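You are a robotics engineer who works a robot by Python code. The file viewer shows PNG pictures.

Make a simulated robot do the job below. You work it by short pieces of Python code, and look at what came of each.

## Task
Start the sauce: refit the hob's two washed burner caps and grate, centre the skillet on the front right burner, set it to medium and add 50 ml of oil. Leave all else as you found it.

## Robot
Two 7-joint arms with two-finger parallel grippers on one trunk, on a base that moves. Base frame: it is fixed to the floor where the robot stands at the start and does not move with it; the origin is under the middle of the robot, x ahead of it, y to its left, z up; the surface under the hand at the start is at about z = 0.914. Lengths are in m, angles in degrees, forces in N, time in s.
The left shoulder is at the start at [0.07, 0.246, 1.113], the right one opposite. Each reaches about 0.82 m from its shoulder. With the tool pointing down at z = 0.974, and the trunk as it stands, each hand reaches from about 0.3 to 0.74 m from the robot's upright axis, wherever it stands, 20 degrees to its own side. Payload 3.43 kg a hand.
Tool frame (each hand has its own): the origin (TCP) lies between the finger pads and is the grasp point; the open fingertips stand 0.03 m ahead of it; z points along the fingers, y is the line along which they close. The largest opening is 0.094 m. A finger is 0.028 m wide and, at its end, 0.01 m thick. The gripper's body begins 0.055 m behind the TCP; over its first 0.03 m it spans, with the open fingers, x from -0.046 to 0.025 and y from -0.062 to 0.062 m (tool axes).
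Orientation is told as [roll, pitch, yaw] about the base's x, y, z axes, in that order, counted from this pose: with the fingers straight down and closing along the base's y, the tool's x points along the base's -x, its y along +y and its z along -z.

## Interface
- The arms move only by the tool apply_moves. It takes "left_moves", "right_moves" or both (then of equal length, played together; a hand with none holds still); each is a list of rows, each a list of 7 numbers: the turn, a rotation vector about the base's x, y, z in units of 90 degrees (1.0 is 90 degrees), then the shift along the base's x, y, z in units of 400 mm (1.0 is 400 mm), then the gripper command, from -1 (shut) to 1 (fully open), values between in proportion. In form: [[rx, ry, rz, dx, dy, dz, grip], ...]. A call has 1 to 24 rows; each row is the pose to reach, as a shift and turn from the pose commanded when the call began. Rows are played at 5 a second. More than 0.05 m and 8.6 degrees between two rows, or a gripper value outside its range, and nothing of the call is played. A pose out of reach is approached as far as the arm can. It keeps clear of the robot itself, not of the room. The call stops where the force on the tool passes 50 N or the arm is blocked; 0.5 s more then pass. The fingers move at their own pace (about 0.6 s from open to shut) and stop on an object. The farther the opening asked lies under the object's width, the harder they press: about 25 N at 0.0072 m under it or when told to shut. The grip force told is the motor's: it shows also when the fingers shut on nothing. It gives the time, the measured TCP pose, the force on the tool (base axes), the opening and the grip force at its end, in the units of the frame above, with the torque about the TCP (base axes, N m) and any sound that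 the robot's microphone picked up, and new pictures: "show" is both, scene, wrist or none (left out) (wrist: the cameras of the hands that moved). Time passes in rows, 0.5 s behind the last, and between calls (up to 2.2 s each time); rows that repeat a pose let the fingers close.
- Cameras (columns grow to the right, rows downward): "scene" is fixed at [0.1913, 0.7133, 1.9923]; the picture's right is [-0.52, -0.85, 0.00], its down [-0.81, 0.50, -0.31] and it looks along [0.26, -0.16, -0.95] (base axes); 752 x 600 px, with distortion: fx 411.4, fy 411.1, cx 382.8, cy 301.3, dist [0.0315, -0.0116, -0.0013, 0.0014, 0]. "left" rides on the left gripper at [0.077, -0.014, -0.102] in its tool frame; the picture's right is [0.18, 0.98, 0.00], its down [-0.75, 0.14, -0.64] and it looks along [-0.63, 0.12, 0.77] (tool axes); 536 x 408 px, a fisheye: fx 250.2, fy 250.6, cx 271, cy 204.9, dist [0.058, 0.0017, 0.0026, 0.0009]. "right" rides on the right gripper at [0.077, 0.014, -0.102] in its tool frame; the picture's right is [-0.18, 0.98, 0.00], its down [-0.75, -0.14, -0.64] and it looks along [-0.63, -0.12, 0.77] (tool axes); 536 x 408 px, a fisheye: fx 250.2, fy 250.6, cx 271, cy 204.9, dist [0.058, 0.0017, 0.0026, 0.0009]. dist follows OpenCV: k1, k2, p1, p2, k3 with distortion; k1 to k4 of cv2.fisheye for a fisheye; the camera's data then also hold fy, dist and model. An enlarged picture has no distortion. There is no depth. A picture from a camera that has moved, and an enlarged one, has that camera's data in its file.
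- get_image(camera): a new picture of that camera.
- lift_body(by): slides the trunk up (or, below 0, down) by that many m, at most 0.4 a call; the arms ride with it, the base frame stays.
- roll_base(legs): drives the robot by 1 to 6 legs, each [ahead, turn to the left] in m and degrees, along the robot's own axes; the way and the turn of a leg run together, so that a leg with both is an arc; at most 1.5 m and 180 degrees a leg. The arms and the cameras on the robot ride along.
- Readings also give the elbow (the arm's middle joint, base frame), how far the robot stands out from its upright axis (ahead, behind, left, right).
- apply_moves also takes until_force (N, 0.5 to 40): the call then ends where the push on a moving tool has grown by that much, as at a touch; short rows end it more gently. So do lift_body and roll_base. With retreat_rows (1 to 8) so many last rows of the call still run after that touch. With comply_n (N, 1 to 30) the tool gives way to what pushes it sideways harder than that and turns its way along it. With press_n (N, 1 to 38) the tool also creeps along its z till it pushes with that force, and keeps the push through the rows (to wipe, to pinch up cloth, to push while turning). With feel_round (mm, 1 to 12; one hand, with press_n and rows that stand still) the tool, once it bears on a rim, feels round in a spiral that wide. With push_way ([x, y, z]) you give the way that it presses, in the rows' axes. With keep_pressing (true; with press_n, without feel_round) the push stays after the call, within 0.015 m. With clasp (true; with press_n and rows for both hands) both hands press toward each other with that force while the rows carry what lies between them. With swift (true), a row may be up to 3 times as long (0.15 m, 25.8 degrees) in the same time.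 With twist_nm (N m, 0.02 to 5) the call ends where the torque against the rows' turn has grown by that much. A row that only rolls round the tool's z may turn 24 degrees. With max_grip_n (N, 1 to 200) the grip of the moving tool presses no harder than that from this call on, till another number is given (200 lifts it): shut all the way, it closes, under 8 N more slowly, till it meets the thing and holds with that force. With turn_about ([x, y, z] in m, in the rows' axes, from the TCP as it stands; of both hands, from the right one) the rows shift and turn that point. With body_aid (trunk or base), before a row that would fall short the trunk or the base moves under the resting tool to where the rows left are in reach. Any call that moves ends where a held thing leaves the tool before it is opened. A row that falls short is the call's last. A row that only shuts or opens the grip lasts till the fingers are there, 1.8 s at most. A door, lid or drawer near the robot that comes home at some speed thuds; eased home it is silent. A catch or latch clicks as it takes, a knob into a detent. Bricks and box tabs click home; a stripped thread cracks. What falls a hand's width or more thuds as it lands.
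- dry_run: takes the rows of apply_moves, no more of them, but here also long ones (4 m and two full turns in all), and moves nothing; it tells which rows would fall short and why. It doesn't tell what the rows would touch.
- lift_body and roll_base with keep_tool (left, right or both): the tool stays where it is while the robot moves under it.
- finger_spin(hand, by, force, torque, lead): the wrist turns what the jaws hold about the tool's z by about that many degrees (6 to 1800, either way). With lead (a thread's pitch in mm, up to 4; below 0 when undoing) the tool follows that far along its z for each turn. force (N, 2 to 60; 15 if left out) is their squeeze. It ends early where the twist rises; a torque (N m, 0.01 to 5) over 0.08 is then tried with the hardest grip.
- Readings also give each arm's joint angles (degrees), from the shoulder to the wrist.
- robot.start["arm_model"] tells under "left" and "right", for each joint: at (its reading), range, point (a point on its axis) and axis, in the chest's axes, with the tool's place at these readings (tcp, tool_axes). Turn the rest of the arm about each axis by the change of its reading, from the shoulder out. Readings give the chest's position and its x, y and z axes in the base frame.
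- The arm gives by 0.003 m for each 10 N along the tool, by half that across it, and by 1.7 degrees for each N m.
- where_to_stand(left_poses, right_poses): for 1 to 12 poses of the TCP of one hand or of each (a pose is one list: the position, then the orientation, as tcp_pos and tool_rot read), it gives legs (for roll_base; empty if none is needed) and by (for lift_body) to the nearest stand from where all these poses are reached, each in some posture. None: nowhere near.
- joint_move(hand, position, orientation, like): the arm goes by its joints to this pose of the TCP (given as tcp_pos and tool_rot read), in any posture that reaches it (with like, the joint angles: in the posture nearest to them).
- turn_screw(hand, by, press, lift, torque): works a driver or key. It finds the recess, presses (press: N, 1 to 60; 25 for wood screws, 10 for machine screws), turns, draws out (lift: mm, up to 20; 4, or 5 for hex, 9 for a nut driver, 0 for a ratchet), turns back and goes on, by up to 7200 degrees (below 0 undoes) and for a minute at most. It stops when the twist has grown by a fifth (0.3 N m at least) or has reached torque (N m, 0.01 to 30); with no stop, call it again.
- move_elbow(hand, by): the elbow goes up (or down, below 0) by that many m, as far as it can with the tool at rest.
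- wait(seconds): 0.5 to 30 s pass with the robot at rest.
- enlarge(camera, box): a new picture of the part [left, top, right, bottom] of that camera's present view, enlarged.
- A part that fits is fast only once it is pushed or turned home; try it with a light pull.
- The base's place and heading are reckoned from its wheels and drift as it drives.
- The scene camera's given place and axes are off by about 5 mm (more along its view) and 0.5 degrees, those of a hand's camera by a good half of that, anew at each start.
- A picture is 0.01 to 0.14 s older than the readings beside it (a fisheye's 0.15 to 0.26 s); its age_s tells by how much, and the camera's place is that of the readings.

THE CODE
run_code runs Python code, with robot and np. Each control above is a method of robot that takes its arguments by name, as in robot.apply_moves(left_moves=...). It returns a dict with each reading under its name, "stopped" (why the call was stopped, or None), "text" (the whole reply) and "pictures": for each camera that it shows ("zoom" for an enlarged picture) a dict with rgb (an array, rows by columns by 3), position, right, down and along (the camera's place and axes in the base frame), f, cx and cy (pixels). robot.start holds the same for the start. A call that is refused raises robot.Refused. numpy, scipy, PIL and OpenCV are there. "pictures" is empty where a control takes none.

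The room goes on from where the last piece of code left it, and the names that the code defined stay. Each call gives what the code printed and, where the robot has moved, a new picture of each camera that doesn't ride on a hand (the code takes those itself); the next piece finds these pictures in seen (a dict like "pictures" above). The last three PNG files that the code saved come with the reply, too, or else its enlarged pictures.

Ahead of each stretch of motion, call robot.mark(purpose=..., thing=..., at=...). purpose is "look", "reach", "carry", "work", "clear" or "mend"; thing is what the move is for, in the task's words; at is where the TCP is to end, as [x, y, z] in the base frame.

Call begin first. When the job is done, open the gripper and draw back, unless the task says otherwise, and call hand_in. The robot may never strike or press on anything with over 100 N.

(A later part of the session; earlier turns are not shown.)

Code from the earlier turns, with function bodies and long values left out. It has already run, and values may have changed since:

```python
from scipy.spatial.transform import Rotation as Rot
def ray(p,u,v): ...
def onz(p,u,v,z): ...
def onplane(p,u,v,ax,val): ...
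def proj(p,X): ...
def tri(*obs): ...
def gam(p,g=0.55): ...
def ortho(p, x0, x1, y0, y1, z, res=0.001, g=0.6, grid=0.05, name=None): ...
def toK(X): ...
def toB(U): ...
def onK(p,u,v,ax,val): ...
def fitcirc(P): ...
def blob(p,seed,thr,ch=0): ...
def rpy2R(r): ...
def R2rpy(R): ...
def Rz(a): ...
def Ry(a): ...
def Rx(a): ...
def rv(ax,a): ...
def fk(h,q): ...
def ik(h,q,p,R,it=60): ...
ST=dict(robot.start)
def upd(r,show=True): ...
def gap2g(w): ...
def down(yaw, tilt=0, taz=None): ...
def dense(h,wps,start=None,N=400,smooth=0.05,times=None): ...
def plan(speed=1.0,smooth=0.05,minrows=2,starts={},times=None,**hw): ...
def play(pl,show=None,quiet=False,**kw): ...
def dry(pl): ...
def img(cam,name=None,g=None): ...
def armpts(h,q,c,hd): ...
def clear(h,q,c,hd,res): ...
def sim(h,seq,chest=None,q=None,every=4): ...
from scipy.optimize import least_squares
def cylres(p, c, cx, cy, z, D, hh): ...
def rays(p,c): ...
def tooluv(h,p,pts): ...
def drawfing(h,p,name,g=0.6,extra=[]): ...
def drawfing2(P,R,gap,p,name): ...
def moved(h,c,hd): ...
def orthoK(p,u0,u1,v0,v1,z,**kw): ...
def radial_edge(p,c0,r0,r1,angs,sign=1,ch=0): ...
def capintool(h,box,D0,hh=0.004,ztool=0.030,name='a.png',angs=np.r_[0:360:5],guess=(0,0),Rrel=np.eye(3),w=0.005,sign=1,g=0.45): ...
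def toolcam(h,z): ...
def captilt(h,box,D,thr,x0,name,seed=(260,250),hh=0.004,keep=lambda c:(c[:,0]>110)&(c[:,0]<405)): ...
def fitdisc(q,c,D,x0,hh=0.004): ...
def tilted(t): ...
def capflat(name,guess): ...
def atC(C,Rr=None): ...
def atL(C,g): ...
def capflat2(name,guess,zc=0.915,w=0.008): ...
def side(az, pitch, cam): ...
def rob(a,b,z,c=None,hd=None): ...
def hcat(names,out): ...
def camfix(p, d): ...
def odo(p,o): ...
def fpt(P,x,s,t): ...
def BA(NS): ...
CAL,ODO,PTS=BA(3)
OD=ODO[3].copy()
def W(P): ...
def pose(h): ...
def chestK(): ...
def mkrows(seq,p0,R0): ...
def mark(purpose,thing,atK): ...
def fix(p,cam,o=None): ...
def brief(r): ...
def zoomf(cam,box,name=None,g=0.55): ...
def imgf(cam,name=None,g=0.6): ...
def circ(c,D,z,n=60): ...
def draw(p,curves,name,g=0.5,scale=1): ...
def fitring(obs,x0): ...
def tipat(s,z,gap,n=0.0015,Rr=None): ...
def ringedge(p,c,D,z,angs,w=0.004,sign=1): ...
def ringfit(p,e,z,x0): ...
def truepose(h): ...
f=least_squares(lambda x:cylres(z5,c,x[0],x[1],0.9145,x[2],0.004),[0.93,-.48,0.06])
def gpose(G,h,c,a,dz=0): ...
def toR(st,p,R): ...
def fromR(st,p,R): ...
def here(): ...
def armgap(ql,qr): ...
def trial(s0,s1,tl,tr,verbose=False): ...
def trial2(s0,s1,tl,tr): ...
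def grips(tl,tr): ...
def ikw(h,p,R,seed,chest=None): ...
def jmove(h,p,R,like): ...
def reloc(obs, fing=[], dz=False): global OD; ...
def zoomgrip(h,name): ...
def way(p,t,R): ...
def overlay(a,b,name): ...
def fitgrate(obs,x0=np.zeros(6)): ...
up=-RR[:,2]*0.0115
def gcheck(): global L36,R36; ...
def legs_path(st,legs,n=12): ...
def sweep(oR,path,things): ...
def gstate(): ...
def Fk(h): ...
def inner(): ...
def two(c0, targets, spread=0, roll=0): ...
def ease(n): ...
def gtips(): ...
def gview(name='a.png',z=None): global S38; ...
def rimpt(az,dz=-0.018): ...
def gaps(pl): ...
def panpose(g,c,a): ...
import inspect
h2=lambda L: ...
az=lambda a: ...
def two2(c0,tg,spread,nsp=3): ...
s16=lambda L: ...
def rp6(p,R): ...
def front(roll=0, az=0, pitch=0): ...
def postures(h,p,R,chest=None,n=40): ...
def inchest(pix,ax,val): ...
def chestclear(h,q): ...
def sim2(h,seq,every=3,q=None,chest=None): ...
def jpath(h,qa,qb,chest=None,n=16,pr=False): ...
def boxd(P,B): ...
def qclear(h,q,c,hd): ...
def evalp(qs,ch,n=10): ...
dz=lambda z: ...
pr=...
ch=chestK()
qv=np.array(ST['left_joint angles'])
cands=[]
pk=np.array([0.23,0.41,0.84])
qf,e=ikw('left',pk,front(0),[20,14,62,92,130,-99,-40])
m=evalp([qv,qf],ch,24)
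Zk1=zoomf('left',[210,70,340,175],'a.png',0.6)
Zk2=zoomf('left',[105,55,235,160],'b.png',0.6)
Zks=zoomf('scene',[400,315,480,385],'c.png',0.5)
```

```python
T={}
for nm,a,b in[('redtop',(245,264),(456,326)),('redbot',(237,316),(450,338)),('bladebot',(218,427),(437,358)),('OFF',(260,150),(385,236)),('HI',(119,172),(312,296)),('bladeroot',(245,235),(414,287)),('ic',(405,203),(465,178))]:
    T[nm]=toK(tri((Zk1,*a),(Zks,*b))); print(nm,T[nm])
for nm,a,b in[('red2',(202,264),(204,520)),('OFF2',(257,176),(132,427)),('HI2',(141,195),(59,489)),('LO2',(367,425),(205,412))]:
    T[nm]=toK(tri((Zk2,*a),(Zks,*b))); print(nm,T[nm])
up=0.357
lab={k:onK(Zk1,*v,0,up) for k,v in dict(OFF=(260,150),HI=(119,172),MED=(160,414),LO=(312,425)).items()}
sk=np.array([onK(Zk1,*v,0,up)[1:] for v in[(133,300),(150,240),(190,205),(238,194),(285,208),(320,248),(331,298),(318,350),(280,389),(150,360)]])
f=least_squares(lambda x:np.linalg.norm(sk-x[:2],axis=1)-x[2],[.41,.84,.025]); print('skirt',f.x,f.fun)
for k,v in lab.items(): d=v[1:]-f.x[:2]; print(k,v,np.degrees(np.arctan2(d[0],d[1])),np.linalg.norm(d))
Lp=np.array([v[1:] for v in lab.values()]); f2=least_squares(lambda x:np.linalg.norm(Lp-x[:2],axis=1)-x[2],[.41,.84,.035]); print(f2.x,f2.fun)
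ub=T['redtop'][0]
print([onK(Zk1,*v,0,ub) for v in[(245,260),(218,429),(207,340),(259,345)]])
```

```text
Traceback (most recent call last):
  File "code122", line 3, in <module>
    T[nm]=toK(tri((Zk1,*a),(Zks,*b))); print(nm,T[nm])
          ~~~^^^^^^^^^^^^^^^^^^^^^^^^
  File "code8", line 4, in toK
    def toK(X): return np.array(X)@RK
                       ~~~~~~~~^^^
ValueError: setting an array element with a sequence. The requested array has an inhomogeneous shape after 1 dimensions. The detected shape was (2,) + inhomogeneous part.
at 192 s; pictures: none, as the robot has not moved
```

```python
T={}
for nm,a,b in[('redtop',(245,264),(456,326)),('redbot',(237,316),(450,338)),('bladebot',(218,427),(437,358)),('OFF',(260,150),(385,236)),('HI',(119,172),(312,296)),('bladeroot',(245,235),(414,287)),('ic',(405,203),(465,178))]:
    t=tri((Zk1,*a),(Zks,*b)); T[nm]=toK(t[0]); print(nm,T[nm],t[1])
for nm,a,b in[('red2',(202,264),(204,520)),('OFF2',(257,176),(132,427)),('HI2',(141,195),(59,489)),('LO2',(367,425),(205,412))]:
    t=tri((Zk2,*a),(Zks,*b)); T[nm]=toK(t[0]); print(nm,T[nm],t[1])
up=(T['OFF'][0]+T['HI'][0])/2
lab={k:onK(Zk1,*v,0,up) for k,v in dict(OFF=(260,150),HI=(119,172),MED=(160,414),LO=(312,425)).items()}
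sk=np.array([onK(Zk1,*v,0,up-.001)[1:] for v in[(133,300),(150,240),(190,205),(238,194),(285,208),(320,248),(331,298),(318,350),(280,389),(150,360)]])
f=least_squares(lambda x:np.linalg.norm(sk-x[:2],axis=1)-x[2],[.41,.84,.025]); print('skirt',f.x,f.fun)
for k,v in lab.items(): d=v[1:]-f.x[:2]; print(k,v,np.degrees(np.arctan2(d[0],d[1])),np.linalg.norm(d))
Lp=np.array([v[1:] for v in lab.values()]); f2=least_squares(lambda x:np.linalg.norm(Lp-x[:2],axis=1)-x[2],[.41,.84,.035]); print(f2.x,f2.fun)
ub=T['redtop'][0]
print([onK(Zk1,*v,0,ub) for v in[(245,260),(218,429),(207,340),(259,345)]])
drawfing2(*truepose('left'),Zks,'a.png')
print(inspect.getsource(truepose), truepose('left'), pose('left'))
```

```text
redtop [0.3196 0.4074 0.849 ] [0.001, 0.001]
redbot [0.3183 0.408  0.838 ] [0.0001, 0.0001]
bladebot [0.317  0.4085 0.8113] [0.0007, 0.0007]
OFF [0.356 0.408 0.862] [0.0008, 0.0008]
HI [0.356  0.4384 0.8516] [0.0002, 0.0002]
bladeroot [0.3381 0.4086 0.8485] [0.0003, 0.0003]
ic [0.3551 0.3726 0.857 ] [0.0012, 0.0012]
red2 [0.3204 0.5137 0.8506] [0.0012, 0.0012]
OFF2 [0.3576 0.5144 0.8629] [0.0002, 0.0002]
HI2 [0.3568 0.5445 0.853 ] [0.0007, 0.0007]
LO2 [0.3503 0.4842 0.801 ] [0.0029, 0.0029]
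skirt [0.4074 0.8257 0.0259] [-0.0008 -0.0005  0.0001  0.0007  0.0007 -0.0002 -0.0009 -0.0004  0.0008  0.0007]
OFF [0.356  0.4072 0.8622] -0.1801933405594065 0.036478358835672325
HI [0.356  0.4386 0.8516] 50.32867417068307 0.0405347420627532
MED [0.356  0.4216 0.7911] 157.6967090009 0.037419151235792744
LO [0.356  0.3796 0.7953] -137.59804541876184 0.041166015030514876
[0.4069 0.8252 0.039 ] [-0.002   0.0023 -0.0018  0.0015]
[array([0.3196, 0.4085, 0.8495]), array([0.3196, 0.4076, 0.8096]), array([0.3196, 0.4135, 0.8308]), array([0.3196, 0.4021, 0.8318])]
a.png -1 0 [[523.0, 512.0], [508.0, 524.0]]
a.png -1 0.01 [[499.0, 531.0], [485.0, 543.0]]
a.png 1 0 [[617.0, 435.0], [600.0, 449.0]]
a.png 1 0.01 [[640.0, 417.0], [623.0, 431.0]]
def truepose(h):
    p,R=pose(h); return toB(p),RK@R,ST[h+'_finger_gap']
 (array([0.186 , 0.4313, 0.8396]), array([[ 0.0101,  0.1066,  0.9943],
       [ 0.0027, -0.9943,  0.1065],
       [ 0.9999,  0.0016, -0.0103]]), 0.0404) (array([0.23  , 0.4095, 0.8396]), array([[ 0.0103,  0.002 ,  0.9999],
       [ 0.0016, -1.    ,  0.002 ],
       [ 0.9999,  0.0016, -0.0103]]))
at 192 s; pictures: a.png
```

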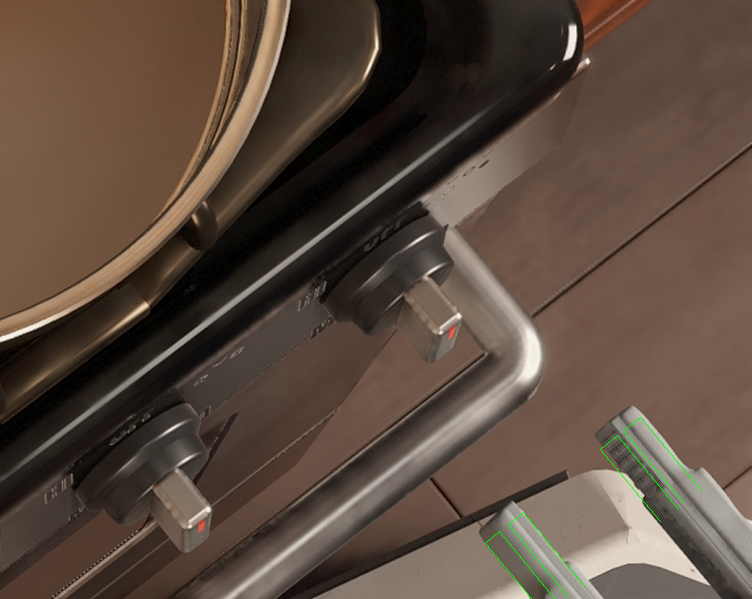

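```python
o=toK(Zk1['position'])
def st2(a,b,dv=0.1062):
    d1=toK(ray(Zk1,*a)); d2=toK(ray(Zk2,*b)); o2=o-[0,dv,0]
    t=np.linalg.lstsq(np.c_[d1,-d2],o2-o,rcond=None)[0]; A=o+t[0]*d1;B=o2+t[1]*d2; return (A+B)/2,np.linalg.norm(A-B)
Q={}
for nm,a,b in[('redtop',(245,264),(201.5,264.5)),('redbot',(237,316),(207,313.5)),('bladebot',(216,427),(220,412)),('OFF',(260,150),(257,176)),('HI',(119.5,172.5),(141.5,195.5)),('LO',(312.5,425),(367.5,425)),('i1',(380.5,168.5),(368,192)),('i2',(443.5,181),(427,204)),('i3',(405,203),(398,224)),('i4',(367,222.5),(369.5,242.5)),('i5',(427.5,235),(425.5,253))]:
    Q[nm],e=st2(a,b); print(nm,Q[nm],round(e,4))
P_=np.array([Q[k] for k in('OFF','HI','LO','i1','i2','i3','i4','i5')]); k=np.polyfit(P_[:,2],P_[:,0],1); print('tilt',np.degrees(np.arctan(k[0])))
def onpl(p,uv,P0,n):
    o=toK(p['position']); d=toK(ray(p,*uv)); return o+d*((P0-o)@n)/(d@n)
for tilt in(0,4,6,8,10):
    n=Ry(tilt)@[1,0,0]; upv=Ry(tilt)@[0,0,1]; P0=P_.mean(0)
    sk=np.array([onpl(Zk1,v,P0-0.001*n,n) for v in[(133,300),(149,238),(190,204),(238,194),(285,208),(320,248),(331,298),(317,350),(280,389),(151,358)]])
    S2=np.c_[sk[:,1],(sk-P0)@upv]; f=least_squares(lambda x:np.linalg.norm(S2-x[:2],axis=1)-x[2],[.41,-.02,.025]); C=np.array([P0[0],f.x[0],P0[2]])+upv*f.x[1]
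    B0=(Q['redtop']+Q['redbot'])/2; bl=(onpl(Zk1,(245,259),B0,n)+onpl(Zk1,(217,429),B0,n))/2
    an={}
    for kk,v in dict(OFF=(260,150),HI=(119.5,172.5),MED=(160,414),LO=(312.5,425)).items():
        d=onpl(Zk1,v,P0,n)-C; an[kk]=(round(np.degrees(np.arctan2(d[1],d@upv)),1),round(np.linalg.norm(d),4))
    print(tilt,C,bl,'axis tilt',np.degrees(np.arctan2(bl[2]-C[2],C[0]-bl[0])).round(1),np.std(f.fun).round(5),an)
```

```text
redtop [0.3191 0.4084 0.8497] 0.0015
redbot [0.3172 0.4082 0.8391] 0.0013
bladebot [0.3151 0.4085 0.8138] 0.0023
OFF [0.3548 0.4073 0.863 ] 0.001
HI [0.3553 0.4384 0.8524] 0.0013
LO [0.3494 0.3807 0.7996] 0.0014
i1 [0.3554 0.3791 0.8642] 0.0013
i2 [0.3558 0.3638 0.8641] 0.0013
i3 [0.3551 0.3714 0.8579] 0.0013
i4 [0.3548 0.3791 0.852 ] 0.0011
i5 [0.3548 0.364  0.8519] 0.0014
tilt 5.369217956194056
0 [0.3544 0.4075 0.8266] [0.3182 0.4083 0.8303] axis tilt 5.9 0.00059 {'OFF': (np.float64(-0.3), np.float64(0.036)), 'HI': (np.float64(50.5), np.float64(0.0399)), 'MED': (np.float64(157.9), np.float64(0.0373)), 'LO': (np.float64(-137.6), np.float64(0.0412))}
4 [0.3528 0.4076 0.8272] [0.3172 0.4084 0.8309] axis tilt 5.9 0.0004 {'OFF': (np.float64(-0.5), np.float64(0.0353)), 'HI': (np.float64(51.1), np.float64(0.0395)), 'MED': (np.float64(157.2), np.float64(0.036)), 'LO': (np.float64(-137.0), np.float64(0.0399))}
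6 [0.352  0.4076 0.8275] [0.3168 0.4084 0.8311] axis tilt 5.9 0.00032 {'OFF': (np.float64(-0.6), np.float64(0.035)), 'HI': (np.float64(51.4), np.float64(0.0393)), 'MED': (np.float64(156.9), np.float64(0.0354)), 'LO': (np.float64(-136.8), np.float64(0.0393))}
8 [0.3512 0.4077 0.8278] [0.3163 0.4084 0.8314] axis tilt 5.8 0.00026 {'OFF': (np.float64(-0.7), np.float64(0.0347)), 'HI': (np.float64(51.6), np.float64(0.0391)), 'MED': (np.float64(156.6), np.float64(0.0349)), 'LO': (np.float64(-136.6), np.float64(0.0388))}
10 [0.3504 0.4077 0.8281] [0.3159 0.4084 0.8316] axis tilt 5.8 0.00021 {'OFF': (np.float64(-0.8), np.float64(0.0345)), 'HI': (np.float64(51.8), np.float64(0.039)), 'MED': (np.float64(156.3), np.float64(0.0344)), 'LO': (np.float64(-136.4), np.float64(0.0383))}
at 192 s; pictures: none, as the robot has not moved
```

```python
KF=np.array([0.3168,0.4084,0.8311]); KR=lambda a:front(-a,-0.7,6); kn=KR(0)[:,2]
kg=KF-0.016*kn
mark('reach','front right burner knob',kg)
g2=gap2g(0.032)
pl=plan(left=[(kg-0.03*kn,KR(0),g2),(kg,KR(0),g2)],speed=0.45)
q=sim2('left',pl['left'],9); sim2('left',[(kg,KR(a),-1) for a in range(0,161,8)],10,q=q)
r=play(pl)
assert not r['stopped']
L46=imgf('left','a.png')
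r=play({'left':[(*pose('left'),-1)]*2})
print(Fk('left'),pose('left')[0]-kg)
L47=imgf('left','b.png')
```

```text
0 [0.238 0.409 0.839] [ 19.  15.  62.  94. 130. -99. -42.] err 0.000 elb [0.   0.72 0.97] chest (0.023, 'fore') {}
4 [0.301 0.409 0.833] [ 24.  11.  66.  91. 137. -90. -47.] err 0.000 elb [0.04 0.71 0.98] chest (0.078, 'fore') {'knobs': (0.002, 'finger'), 'stove': (0.034, 'finger')}
0 [0.301 0.409 0.833] [ 24.  11.  66.  91. 137. -90. -47.] err 0.000 elb [0.04 0.71 0.98] chest (0.078, 'fore') {'knobs': (0.002, 'finger'), 'stove': (0.034, 'finger')}
10 [0.301 0.409 0.833] [ 14.  14.  76.  91. 124. -80.  27.] err 0.000 elb [-0.01  0.7   0.97] chest (0.078, 'fore') {'knobs': (0.002, 'finger'), 'ovenh': (0.019, 'finger'), 'stove': (0.029, 'finger')}
20 [0.301 0.409 0.833] [  7.  15.  85.  91. 114. -72. 103.] err 0.000 elb [-0.04  0.69  0.97] chest (0.078, 'fore') {'knobs': (-0.0, 'finger'), 'stove': (0.032, 'finger')}
t 193.9 stopped None ["left joints allow a turn about the tool's z of: [140.0, -230.0]"]
  left K [0.2992 0.4091 0.8319] rot [-1.1, 84.3, -174.7] F [-2.6, 0.6, 1.0] M [0.06, -0.03, 0.07] gap 0.0321 0.6 q [ 23.  11.  66.  91. 136. -90. -47.] elb [0.04 0.71 0.98]
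  right K [0.7497 0.2827 1.044 ] rot [0.3, 69.8, 172.7] F [0.7, 0.7, 0.3] M [0.02, -0.03, -0.02] gap 0.0834 0.0 q [ 84.  73.  73. 111. -22.  96.  79.] elb [0.46 0.04 1.23]
  base [0.0297 0.3868 1.2517] 31.516099865683607
t 194.8 stopped stopped in row 1 (left hand): the force on the tool passed its limit at 74 N (the readings are from after the stop); the commanded pose is now the measured one ["left joints allow a turn about the tool's z of: [140.0, -230.0]"]
  left K [0.2994 0.4111 0.8317] rot [-0.6, 84.4, -174.2] F [0.0, 0.3, 0.5] M [0.05, 0.01, 0.0] gap 0.0133 0.0 q [ 23.  11.  66.  91. 136. -90. -46.] elb [0.03 0.71 0.98]
  right K [0.7503 0.2828 1.0435] rot [0.4, 69.8, 172.7] F [-0.3, -1.5, -0.2] M [0.01, 0.02, -0.04] gap 0.0834 0.0 q [ 84.  73.  73. 111. -22.  96.  79.] elb [0.46 0.04 1.23]
  base [0.0304 0.3863 1.2522] 31.516099865683607
[0.037  0.2977 0.5   ] [-0.0015  0.0025 -0.0011]
at 195 s; hardest force stop 74 N; pictures: scene, a.png, b.png
```

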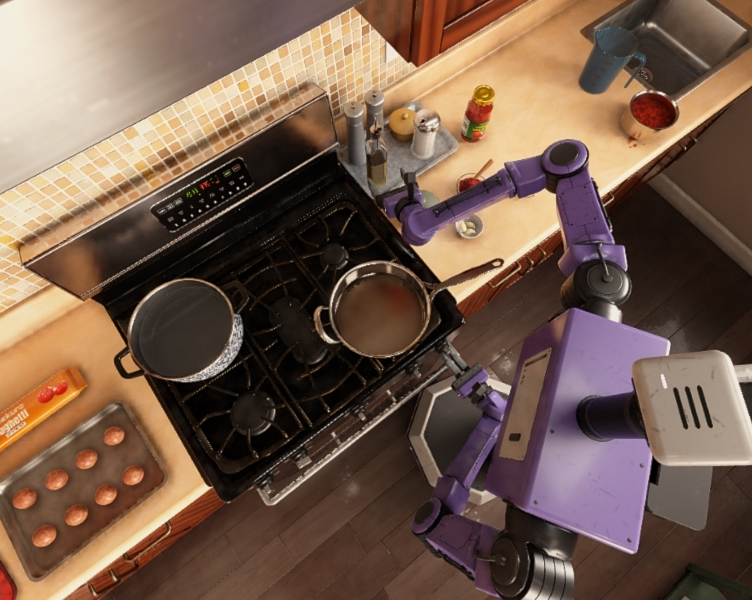

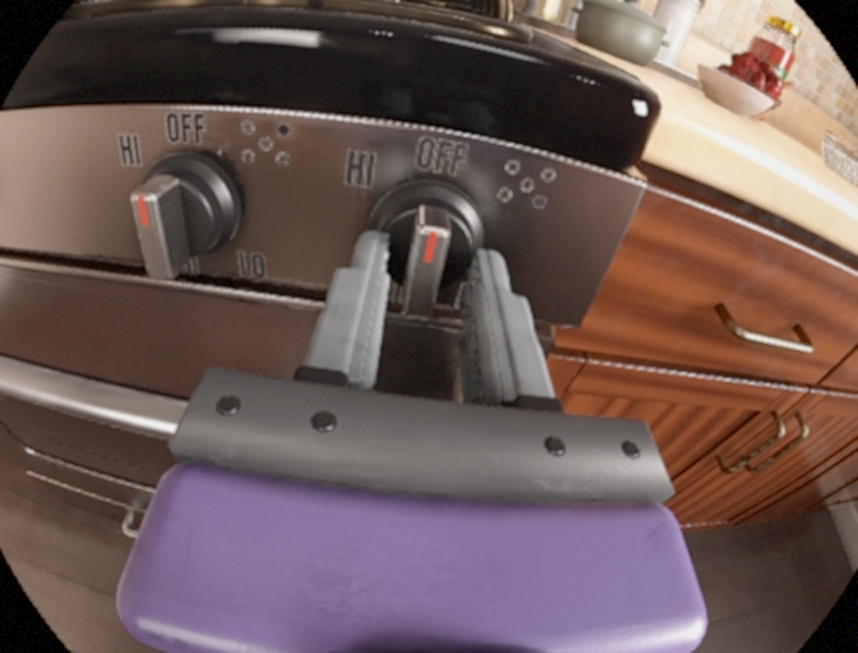

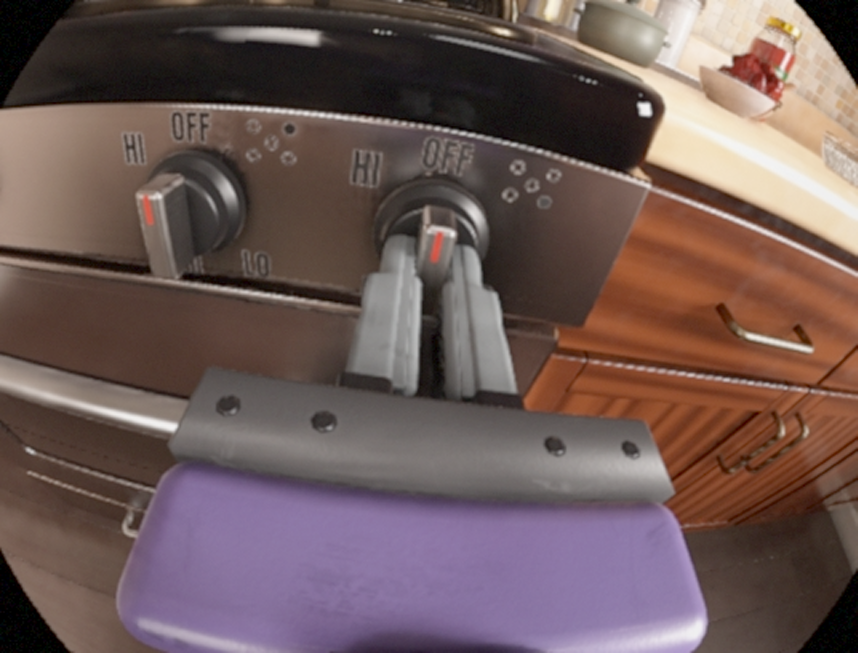

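```python
print(r['text'])
Zks2=zoomf('scene',[420,325,480,385],'a.png',0.5)
Zk3=zoomf('left',[215,80,335,200],'b.png',0.6)
t=tri((Zk1,245,264),(Zks,456,326)); 
print(pose('left'))
```

```text
time_s: 194.8
left_tcp_pos: [0.2333, 0.4381, 0.8317]
left_tool_rot: [-0.6, 84.4, -174.2]
left_ft_force: [0.0, 0.3, 0.5]
left_mean force: [-3.87, 2.56, 2.0]
left_moment: [0.05, 0.01, 0.0]
left_finger_gap: 0.0133
left_grasp_force: 0.0
left_joint angles: [23.1, 11.3, 66.3, 90.9, 135.5, -89.9, -46.4]
left_elbow: [-0.0702, 0.704, 0.9827]
right_tcp_pos: [0.6966, 0.3663, 1.0435]
right_tool_rot: [0.4, 69.8, 172.7]
right_ft_force: [-0.3, -1.5, -0.2]
right_mean force: [-0.19, 0.0, -0.25]
right_moment: [0.01, 0.02, -0.04]
right_finger_gap: 0.0834
right_grasp_force: 0.0
right_joint angles: [84.2, 72.8, 72.7, 111.1, -21.5, 96.1, 79.2]
right_elbow: [0.4341, 0.0907, 1.2289]
left joints allow a turn about the tool's z of: [140.0, -230.0]
trunk travel left (down, up): [-0.832, 0.008]
robot x, y, heading: [-0.0305, 0.3818, 38.6]
stands out: [0.621, 0.272, 0.345, 0.585]
chest position: [-0.0305, 0.3803, 1.2522]
chest axes: [[0.7812, 0.6242, -0.0002], [-0.6242, 0.7812, 0.0], [0.0001, 0.0001, 1.0]]
stops so far: 5, the hardest at 74 N
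stopped in row 1 (left hand): the force on the tool passed its limit at 74 N (the readings are from after the stop); the commanded pose is now the measured one
(array([0.2994, 0.4111, 0.8317]), array([[ 0.0976, -0.012 ,  0.9952],
       [-0.0022, -0.9999, -0.0118],
       [ 0.9952, -0.001 , -0.0976]]))
at 195 s; pictures: a.png, b.png
```

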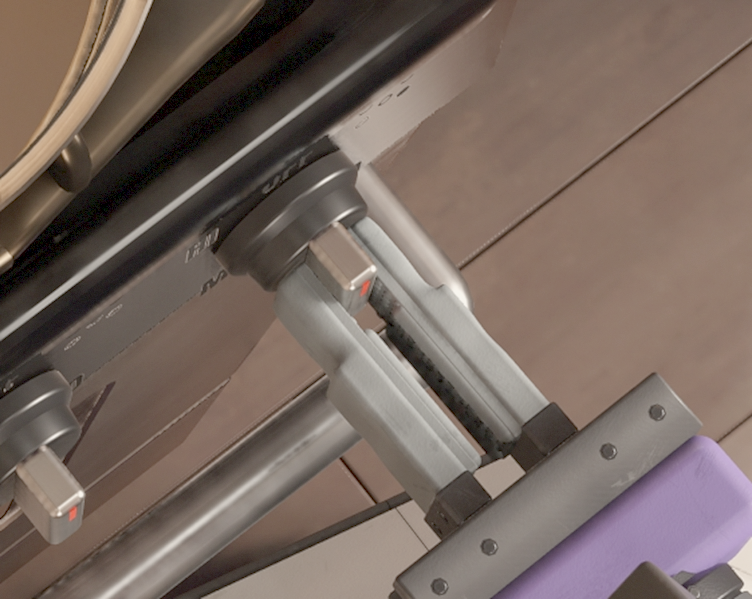

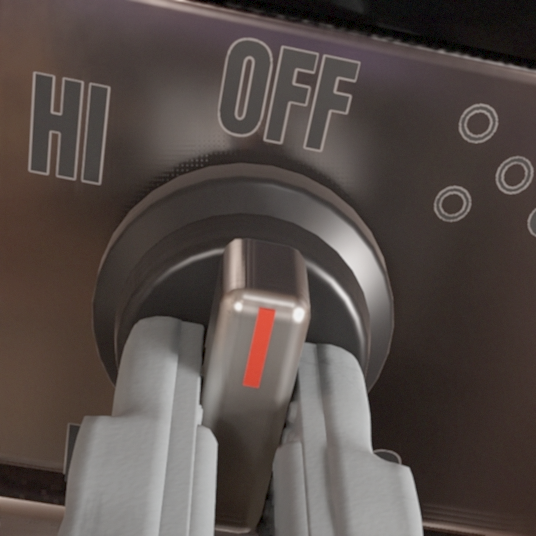

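```python
p,R=pose('left')
for nm,a,b in[('redtop',(245,264),(266.5,308.5)),('redbot',(237,316),(252,386)),('bladebot',(216,427),(228,530)),('OFF',(260,150),(290,94)),('HI',(119.5,172.5),(69,128)),('i1',(380.5,168.5),(478.5,122.5)),('i4',(367,222.5),(453,203)),('root',(245,234),(263,240))]:
    t=tri((Zk1,*a),(Zk3,*b)); X=toK(t[0]); print(nm,X,t[1],'tool',R.T@(X-p))
for nm,a,b in[('redtop',(367,282),(266.5,308.5)),('OFF',(288,174),(290,94)),('HI',(202,247),(69,128))]:
    t=tri((Zks2,*a),(Zk3,*b)); X=toK(t[0]); print(nm,X,t[1],'tool',R.T@(X-p))
for d in(0.009,0.012,0.015):
    B0=p+d*R[:,2]; E=[R.T@(onpl(Zk3,v,B0,R[:,2])-p) for v in[(267,302),(228,531),(219,312),(308,321)]]; print(d,E[0],E[1],(E[0]+E[1])/2,E[2][1],E[3][1])
drawfing2(*truepose('left'),Zks2,'a.png')
```

```text
redtop [0.3217 0.408  0.8481] [0.0002, 0.0002] tool [0.0185 0.0029 0.0207]
redbot [0.3177 0.4081 0.8382] [0.0001, 0.0001] tool [0.0083 0.0029 0.0177]
bladebot [0.3162 0.4077 0.8121] [0.0007, 0.0007] tool [-0.0179  0.0033  0.0187]
OFF [0.3655 0.4062 0.8601] [0.0005, 0.0005] tool [0.0347 0.0041 0.0631]
HI [0.3653 0.4393 0.8489] [0.0002, 0.0002] tool [ 0.0235 -0.029   0.0636]
i1 [0.358  0.3781 0.8634] [0.0008, 0.0008] tool [0.0374 0.0323 0.0557]
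i4 [0.3561 0.3783 0.8514] [0.0007, 0.0007] tool [0.0252 0.0321 0.055 ]
root [0.3409 0.4081 0.8479] [0.0001, 0.0001] tool [0.0202 0.0025 0.0398]
redtop [0.3198 0.4077 0.8493] [0.0003, 0.0003] tool [0.0195 0.0032 0.0186]
OFF [0.356  0.4077 0.8635] [0.0009, 0.0009] tool [0.0371 0.0028 0.0533]
HI [0.3556 0.4386 0.853 ] [0.0001, 0.0001] tool [ 0.0266 -0.0282  0.0536]
0.009 [0.0248 0.0017 0.009 ] [-0.0105  0.0029  0.009 ] [0.0071 0.0023 0.009 ] -0.003840893229918203 0.007072005790200802
0.012 [0.0234 0.002  0.012 ] [-0.0128  0.0032  0.012 ] [0.0053 0.0026 0.012 ] -0.0036533365414578886 0.007544761670178983
0.015 [0.022  0.0023 0.015 ] [-0.0151  0.0036  0.015 ] [0.0035 0.003  0.015 ] -0.00346577985299763 0.00801751755015711
a.png -1 0 [[311.0, 278.0], [303.0, 303.0]]
a.png -1 0.01 [[284.0, 299.0], [277.0, 324.0]]
a.png 1 0 [[347.0, 250.0], [339.0, 276.0]]
a.png 1 0.01 [[374.0, 229.0], [365.0, 256.0]]
at 195 s; pictures: a.png
```

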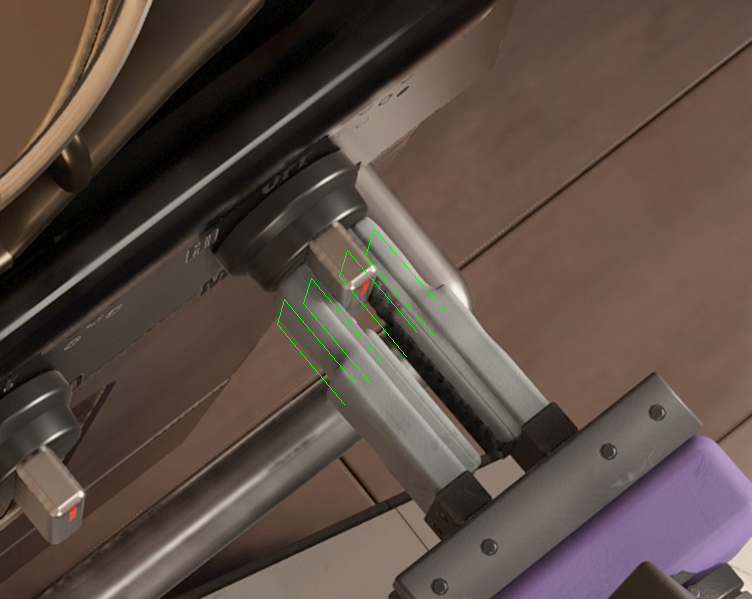

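```python
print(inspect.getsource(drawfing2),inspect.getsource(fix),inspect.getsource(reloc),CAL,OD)
p,R=pose('left')
for sg,uv in((-1,(204,323)),(1,(303,343))):
    X=p+R@[0.014,sg*0.00665,0.03]; print(proj(Zk3,toB(X)[None]),uv, R.T@(onpl(Zk3,uv,X,R[:,2])-p))
for sg,uv in((-1,(135,320)),(1,(355,352))):
    X=p+R@[0.014,sg*0.01665,0.03]; print(proj(Zk3,toB(X)[None]),uv, R.T@(onpl(Zk3,uv,X,R[:,2])-p))
Zk4=zoomf('left',[240,120,305,185],'a.png',0.6)
Zks3=zoomf('scene',[432,335,462,365],'b.png',0.6)
```

```text
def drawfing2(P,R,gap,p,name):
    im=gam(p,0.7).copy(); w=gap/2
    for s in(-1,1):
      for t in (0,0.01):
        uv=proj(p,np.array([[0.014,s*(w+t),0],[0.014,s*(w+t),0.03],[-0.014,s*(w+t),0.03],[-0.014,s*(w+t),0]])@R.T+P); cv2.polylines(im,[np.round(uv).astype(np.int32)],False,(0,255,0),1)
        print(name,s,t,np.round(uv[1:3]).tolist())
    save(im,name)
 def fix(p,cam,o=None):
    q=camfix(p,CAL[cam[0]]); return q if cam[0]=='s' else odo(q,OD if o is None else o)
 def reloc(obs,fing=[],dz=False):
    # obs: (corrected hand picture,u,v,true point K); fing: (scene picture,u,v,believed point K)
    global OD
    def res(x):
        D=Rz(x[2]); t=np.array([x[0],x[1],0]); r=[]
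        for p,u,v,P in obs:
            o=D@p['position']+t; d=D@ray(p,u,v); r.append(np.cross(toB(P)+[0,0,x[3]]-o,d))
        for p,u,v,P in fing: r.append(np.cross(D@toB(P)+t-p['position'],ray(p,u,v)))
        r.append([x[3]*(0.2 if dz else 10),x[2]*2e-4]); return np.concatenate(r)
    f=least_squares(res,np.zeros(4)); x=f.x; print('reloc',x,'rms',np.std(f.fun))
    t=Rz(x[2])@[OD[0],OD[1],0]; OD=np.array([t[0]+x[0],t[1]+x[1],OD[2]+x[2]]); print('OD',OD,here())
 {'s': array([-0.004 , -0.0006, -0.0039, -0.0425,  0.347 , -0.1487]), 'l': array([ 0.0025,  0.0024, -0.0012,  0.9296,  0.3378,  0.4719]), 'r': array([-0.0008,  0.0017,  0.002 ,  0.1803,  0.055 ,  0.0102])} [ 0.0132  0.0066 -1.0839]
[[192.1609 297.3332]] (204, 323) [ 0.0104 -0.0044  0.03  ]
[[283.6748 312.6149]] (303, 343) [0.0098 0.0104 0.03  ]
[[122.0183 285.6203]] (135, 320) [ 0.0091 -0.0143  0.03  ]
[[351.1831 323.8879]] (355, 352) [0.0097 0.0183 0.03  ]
at 195 s; pictures: a.png, b.png
```

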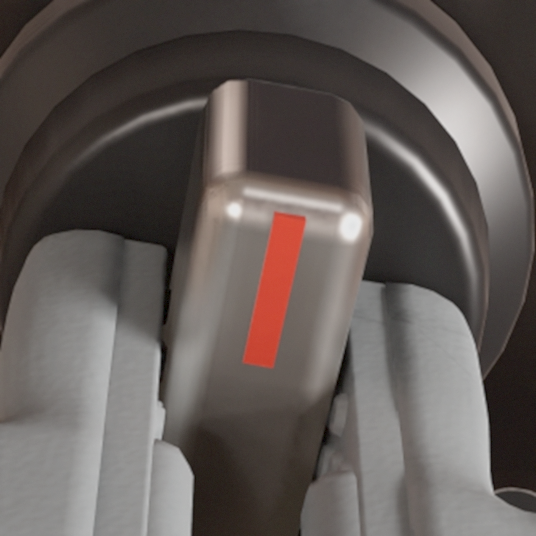

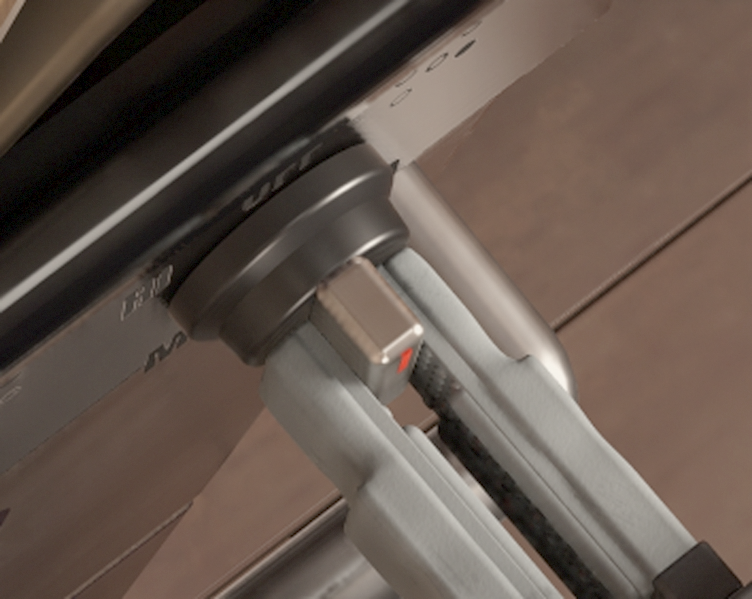

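```python
raw=robot.enlarge(camera='left',box=[215,80,335,200])['pictures']['zoom']; Zn=odo(raw,OD)
X=p+0.03*R[:,2]
for uv in((204,323),(303,343),(135,320),(355,352),(263,240)): print(uv,R.T@(onpl(Zn,uv,X,R[:,2])-p))
for d in(0.009,0.012,0.015):
    B0=p+d*R[:,2]; E=[R.T@(onpl(Zn,v,B0,R[:,2])-p) for v in[(267,302),(228,531),(219,312),(308,321)]]; print(d,E[0],E[1],(E[0]+E[1])/2,E[2][1],E[3][1])
Zf=zoomf('right',[120,140,230,270],'a.png',0.6)
Zk5=zoomf('left',[70,60,195,185],'b.png',0.6)
Zs4=zoomf('scene',[430,335,490,395],'c.png',0.6)
```

```text
(204, 323) [ 0.0092 -0.0078  0.03  ]
(303, 343) [0.0087 0.0068 0.03  ]
(135, 320) [ 0.0079 -0.0176  0.03  ]
(355, 352) [0.0087 0.0146 0.03  ]
(263, 240) [ 0.0229 -0.0019  0.03  ]
0.009 [ 0.0241 -0.0018  0.009 ] [-0.0112 -0.0005  0.009 ] [ 0.0065 -0.0011  0.009 ] -0.007221577416040305 0.0035322016701835753
0.012 [ 0.0227 -0.0015  0.012 ] [-0.0136 -0.0001  0.012 ] [ 0.0046 -0.0008  0.012 ] -0.007048861921636228 0.003992067111973671
0.015 [ 0.0212 -0.0012  0.015 ] [-0.0159  0.0002  0.015 ] [ 0.0027 -0.0005  0.015 ] -0.006876146427232152 0.00445193255376371
at 195 s; pictures: a.png, b.png, c.png
```

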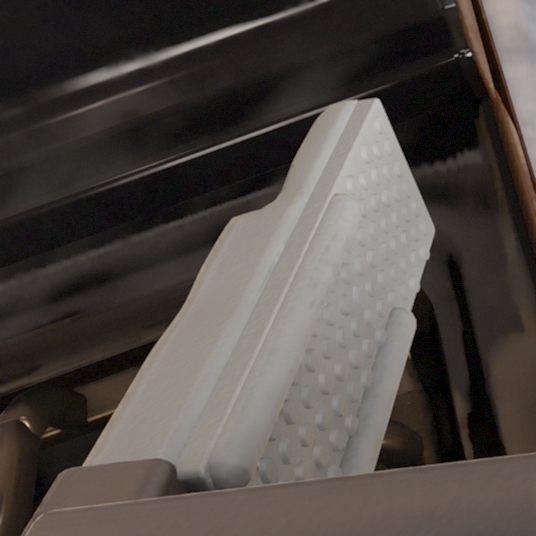

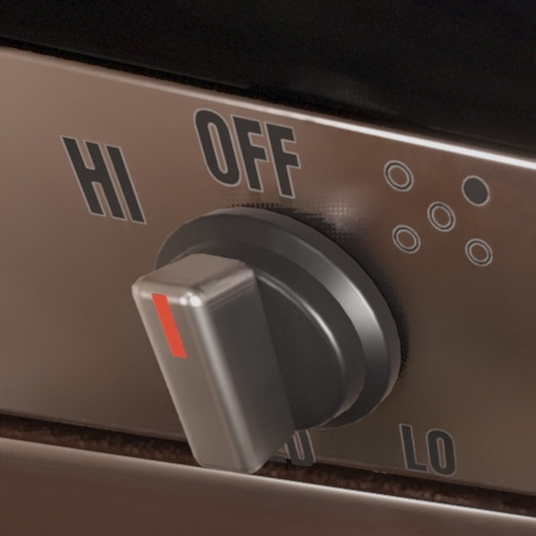

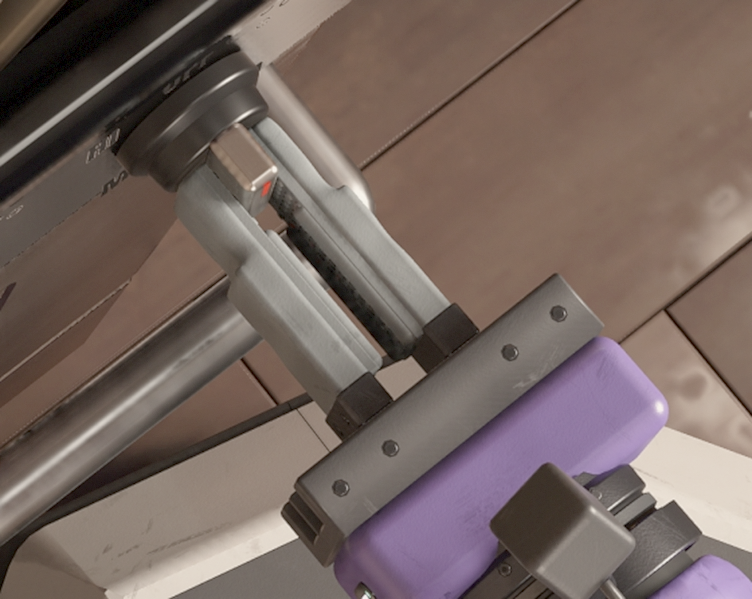

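```python
pr_,Rr_=pose('right')
for uv in((378,98),(436,230),(343,193),(405,308)): print(Rr_.T@(onpl(Zf,uv,pr_-0.0420*Rr_[:,1],Rr_[:,1])-pr_))
Zn2=odo(robot.enlarge(camera='left',box=[70,60,195,185])['pictures']['zoom'],OD)
def st3(A,B,a,b,dv=0.1062):
    o=toK(A['position']); d1=toK(ray(A,*a)); d2=toK(ray(B,*b)); o2=o-[0,dv,0]
    t=np.linalg.lstsq(np.c_[d1,-d2],o2-o,rcond=None)[0]; A_=o+t[0]*d1;B_=o2+t[1]*d2; return R.T@((A_+B_)/2-p),np.linalg.norm(A_-B_).round(4)
for nm,a,b in[('redtop',(266.5,308.5),(159.5,294)),('redbot',(252,386),(179,357.5)),('bladebot',(228,531),(217,470)),('OFF',(290,94),(247,153)),('HI',(69,128),(104,180)),('i1',(478.5,122.5),(398.5,175)),('i4',(453,203),(406,239)),('root',(263,239),(212,254))]:
    print(nm,st3(Zn,Zn2,a,b),st3(Zk3,Zk5,a,b))
```

```text
[ 0.0153 -0.042   0.0205]
[-0.0108 -0.042   0.021 ]
[ 0.0136 -0.042  -0.0024]
[-0.0089 -0.042  -0.0009]
redtop (array([ 0.0199, -0.0008,  0.0174]), np.float64(0.0013)) (array([0.0215, 0.0025, 0.0164]), np.float64(0.0018))
redbot (array([ 0.0089, -0.0007,  0.0163]), np.float64(0.0011)) (array([0.0104, 0.0027, 0.0155]), np.float64(0.0016))
bladebot (array([-0.0144,  0.0001,  0.0142]), np.float64(0.0015)) (array([-0.0128,  0.0034,  0.0138]), np.float64(0.0021))
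OFF (array([ 0.0365, -0.0003,  0.0515]), np.float64(0.0008)) (array([0.0387, 0.0033, 0.0503]), np.float64(0.0012))
HI (array([ 0.0255, -0.0314,  0.0531]), np.float64(0.001)) (array([ 0.0278, -0.0279,  0.0524]), np.float64(0.0015))
i1 (array([0.0375, 0.0279, 0.0529]), np.float64(0.0011)) (array([0.0397, 0.0317, 0.0513]), np.float64(0.0015))
i4 (array([0.0253, 0.0279, 0.0527]), np.float64(0.001)) (array([0.0276, 0.0316, 0.0512]), np.float64(0.0015))
root (array([ 0.0218, -0.0015,  0.0346]), np.float64(0.0011)) (array([0.0237, 0.002 , 0.0335]), np.float64(0.0016))
at 195 s; pictures: 407_zoom.png
```

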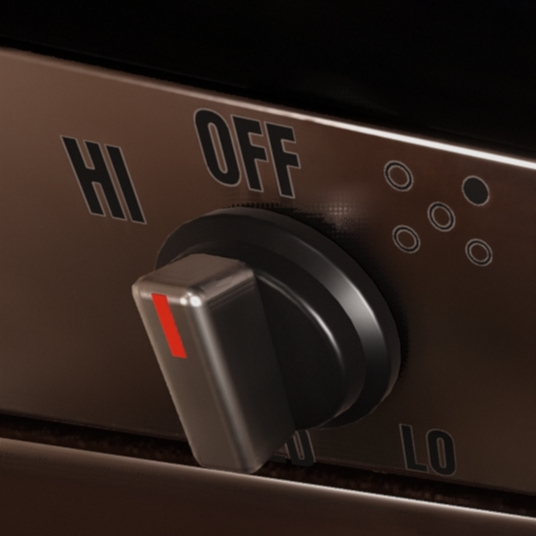

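```python
Ln=odo(robot.get_image(camera='left')['pictures']['left'],OD)
sc=lambda x,y:((x+.5)/1.6-.5,(y+.5)/1.6-.5)
M={'s1':((Ln,*sc(229,405)),(Zs4,341,488)),'s2':((Ln,*sc(323,421)),(Zs4,390,448)),'s3':((Ln,*sc(555,446)),(Zs4,510,353)),'s4':((Ln,*sc(631,449)),(Zs4,559,314)),
 'redtop':((Zn,266.5,308.5),(Zks3,407,349)),'redbot':((Zn,252,386),(Zks3,402,371)),'OFF':((Zn,290,94),(Zks3,284,178)),'HI':((Zn,69,128),(Zks3,147,292)),'i1':((Zn,478.5,122.5),(Zks3,406,76)),'i4':((Zn,453,203),(Zks3,401,98)),
 'red2':((Zn2,159.5,294),(Zks,203,520)),'OFF2':((Zn2,247,153),(Zks,132,427)),'HI2':((Zn2,104,180),(Zks,59,489))}
E={'root':((Zn,263,239),(Zks3,340,272)),'tipR':((Zn,303,343),(Zks3,381,265)),'stepL':((Zn,84,417),(Zks3,358,487)),'stepR':((Zn,410,467),(Zks3,527,357)),'railL':((Zn,205,427),(Zks3,408,428))}
def shifted(P,x):
    q=camfix(P,np.r_[0,0,0,x[2:5]]); q['position']=q['position']+toB([x[0],x[1],0]); return q
def resb(x):
    r=[]
    for a,b in M.values():
        A=shifted(a[0],x); n=np.cross(ray(A,*a[1:]),ray(*b)); r.append((A['position']-b[0]['position'])@n/np.linalg.norm(n))
    return np.r_[r,x[2:5]*0.0004]
f=least_squares(resb,np.zeros(5),x_scale=[.001,.001,1,1,1]); print(f.x,np.round(f.fun*1000,2))
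pt=p+[f.x[0],f.x[1],0]
for k,(a,b) in {**M,**E}.items():
    t=tri((shifted(a[0],f.x),*a[1:]),b); print(k,R.T@(toK(t[0])-pt),t[1])
```

```text
[ 0.0037 -0.0036 -0.654   0.2392 -0.5372] [-0.25  0.09  0.05  0.23  0.56 -0.28 -0.79 -0.06  0.11  0.04  0.71 -0.3   0.06 -0.26  0.1  -0.21]
s1 [ 0.0183 -0.0397 -0.0627] [0.0001, 0.0001]
s2 [ 0.0184 -0.0221 -0.0626] [0.0, 0.0]
s3 [ 0.0188  0.0213 -0.0627] [0.0, 0.0]
s4 [ 0.019   0.0391 -0.0626] [0.0001, 0.0001]
redtop [ 0.0187 -0.0002  0.0153] [0.0003, 0.0003]
redbot [ 0.0076 -0.0003  0.0144] [0.0001, 0.0001]
OFF [ 0.0346 -0.0005  0.0501] [0.0004, 0.0004]
HI [ 0.0236 -0.0308  0.0507] [0.0, 0.0]
i1 [0.0359 0.028  0.0511] [0.0001, 0.0001]
i4 [0.0239 0.028  0.0507] [0.0, 0.0]
red2 [ 0.0185 -0.1056  0.0149] [0.0004, 0.0004]
OFF2 [ 0.0337 -0.1068  0.0505] [0.0001, 0.0001]
HI2 [ 0.023  -0.1366  0.0507] [0.0, 0.0]
root [ 0.02   -0.0008  0.0332] [0.0003, 0.0003]
tipR [0.0061 0.0087 0.032 ] [0.0009, 0.0009]
stepL [ 0.0062 -0.0205  0.003 ] [0.0005, 0.0005]
stepR [0.0067 0.0199 0.0028] [0.0007, 0.0007]
railL [ 0.0055 -0.0059  0.0061] [0.0, 0.0]
at 195 s; pictures: none, as the robot has not moved
```

```python
p,R=pose('left')
kg=p+0.005*R[:,0]-0.0012*R[:,2]
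mark('work','front right burner knob',kg)
gk=gap2g(0.0133)
r=play({'left':[(kg,KR(0),gk),(kg,KR(0),gk),(kg,KR(0),-1)]},max_grip_n=6)
print(Fk('left'))
if not r['stopped']:
    k0=pose('left')
    r=play({'left':[(*pose('left'),-1)]*6},max_grip_n=18,press_n=14)
    print(Fk('left'),ST['left_mean force'],k0[1].T@(pose('left')[0]-k0[0]))
Zk6=zoomf('left',[215,80,335,200],'a.png',0.6)
Zks4=zoomf('scene',[432,335,462,365],'b.png',0.6)
```

```text
t 196.5 stopped None ["left joints allow a turn about the tool's z of: [140.0, -230.0]"]
  left K [0.3005 0.411  0.8371] rot [-0.7, 83.9, -173.8] F [-0.4, 2.7, 0.8] M [-0.03, -0.02, -0.03] gap 0.0121 4.4 q [ 23.  12.  67.  92. 136. -90. -48.] elb [0.03 0.71 0.98]
  right K [0.7503 0.2831 1.0435] rot [0.5, 69.9, 172.8] F [0.2, -0.4, 0.6] M [0.02, 0.04, 0.04] gap 0.0834 0.1 q [ 84.  73.  73. 111. -22.  96.  79.] elb [0.46 0.04 1.23]
  base [0.0305 0.3866 1.2522] 31.516099865683607
[-0.064   2.7287  0.8   ]
t 197.9 stopped None ["left joints allow a turn about the tool's z of: [140.0, -230.0]"]
  left K [0.3005 0.4111 0.8371] rot [0.0, 83.9, -173.6] F [-14.3, 3.6, 2.2] M [-0.05, -0.05, -0.12] gap 0.012 14.0 q [ 23.  12.  67.  92. 136. -90. -48.] elb [0.03 0.71 0.98]
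  right K [0.7482 0.2835 1.0453] rot [0.5, 70.0, 172.7] F [-0.2, -0.3, 1.1] M [0.01, -0.03, 0.02] gap 0.0834 0.0 q [ 84.  73.  73. 111. -22.  96.  79.] elb [0.46 0.04 1.23]
  base [0.0263 0.3873 1.2511] 31.516099865683607
[-13.7469   5.336    2.2   ] [-11.58, 2.99, 1.75] [ 0.     -0.0001  0.    ]
at 198 s; pictures: scene, a.png, b.png
```

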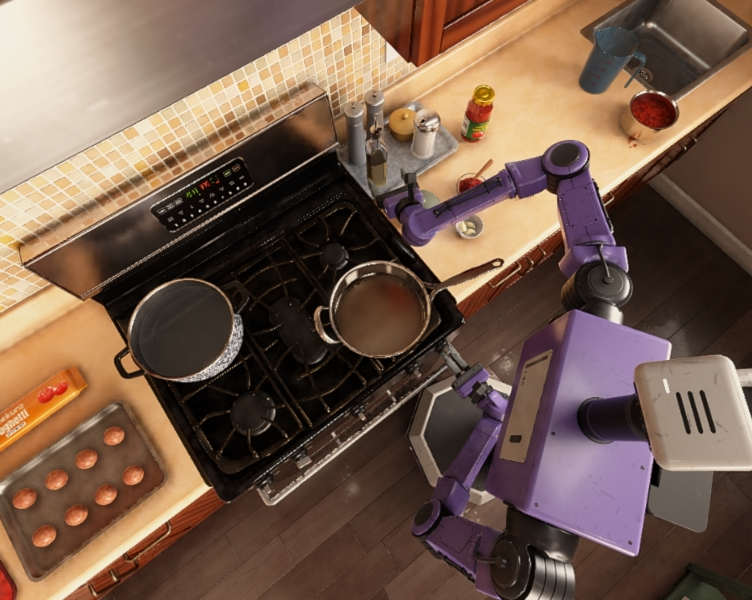

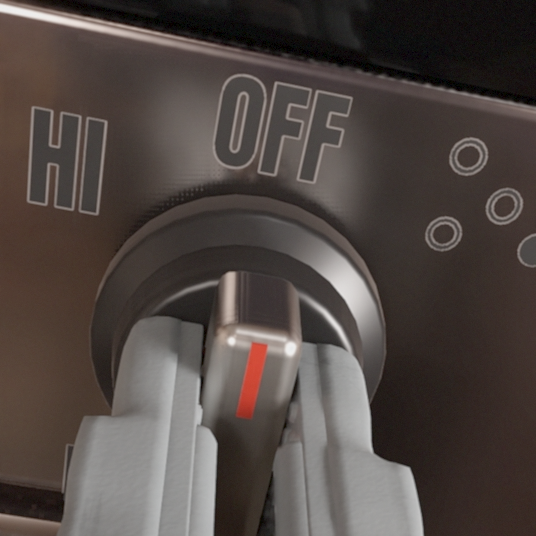

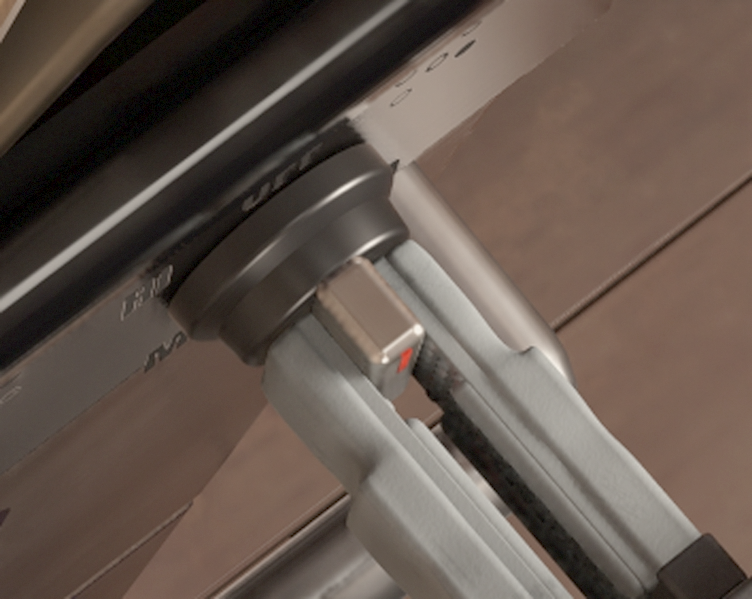

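```python
p,R=pose('left'); K0=(p,R)
rows=[(p-0.003*min(1,(i+1)/3)*kn+np.array([0,0.0005,0]),rv(kn,-a)@R,-1) for i,a in enumerate([3,8,16,24,32,40,47,51])]
r=play({'left':rows},twist_nm=0.5)
print(Fk('left'),pose('left')[0]-p,np.degrees(Rot.from_matrix(pose('left')[1]@R.T).as_rotvec())@kn)
L48=imgf('left','a.png')
Zk7=zoomf('left',[205,80,335,210],'b.png',0.6)
```

```text
t 200.2 stopped None ["left joints allow a turn about the tool's z of: [190.0, -180.0]"]
  left K [0.2992 0.4084 0.838 ] rot [82.4, 39.1, -88.8] F [-8.4, -3.4, 4.4] M [0.02, -0.13, -0.11] gap 0.012 14.1 q [ 16.  14.  74.  92. 127. -82.  -2.] elb [0.   0.71 0.97]
  right K [0.7498 0.2835 1.0444] rot [0.4, 70.0, 172.6] F [-0.2, 0.0, -0.9] M [-0.01, -0.03, -0.04] gap 0.0834 0.2 q [ 84.  73.  73. 111. -22.  96.  79.] elb [0.46 0.04 1.23]
  base [0.0284 0.3858 1.2517] 31.516099865683607
[-8.7552 -2.3381  4.4   ] [-0.0012 -0.0027  0.0009] -50.61208082327452
at 200 s; pictures: scene, a.png, b.png
```

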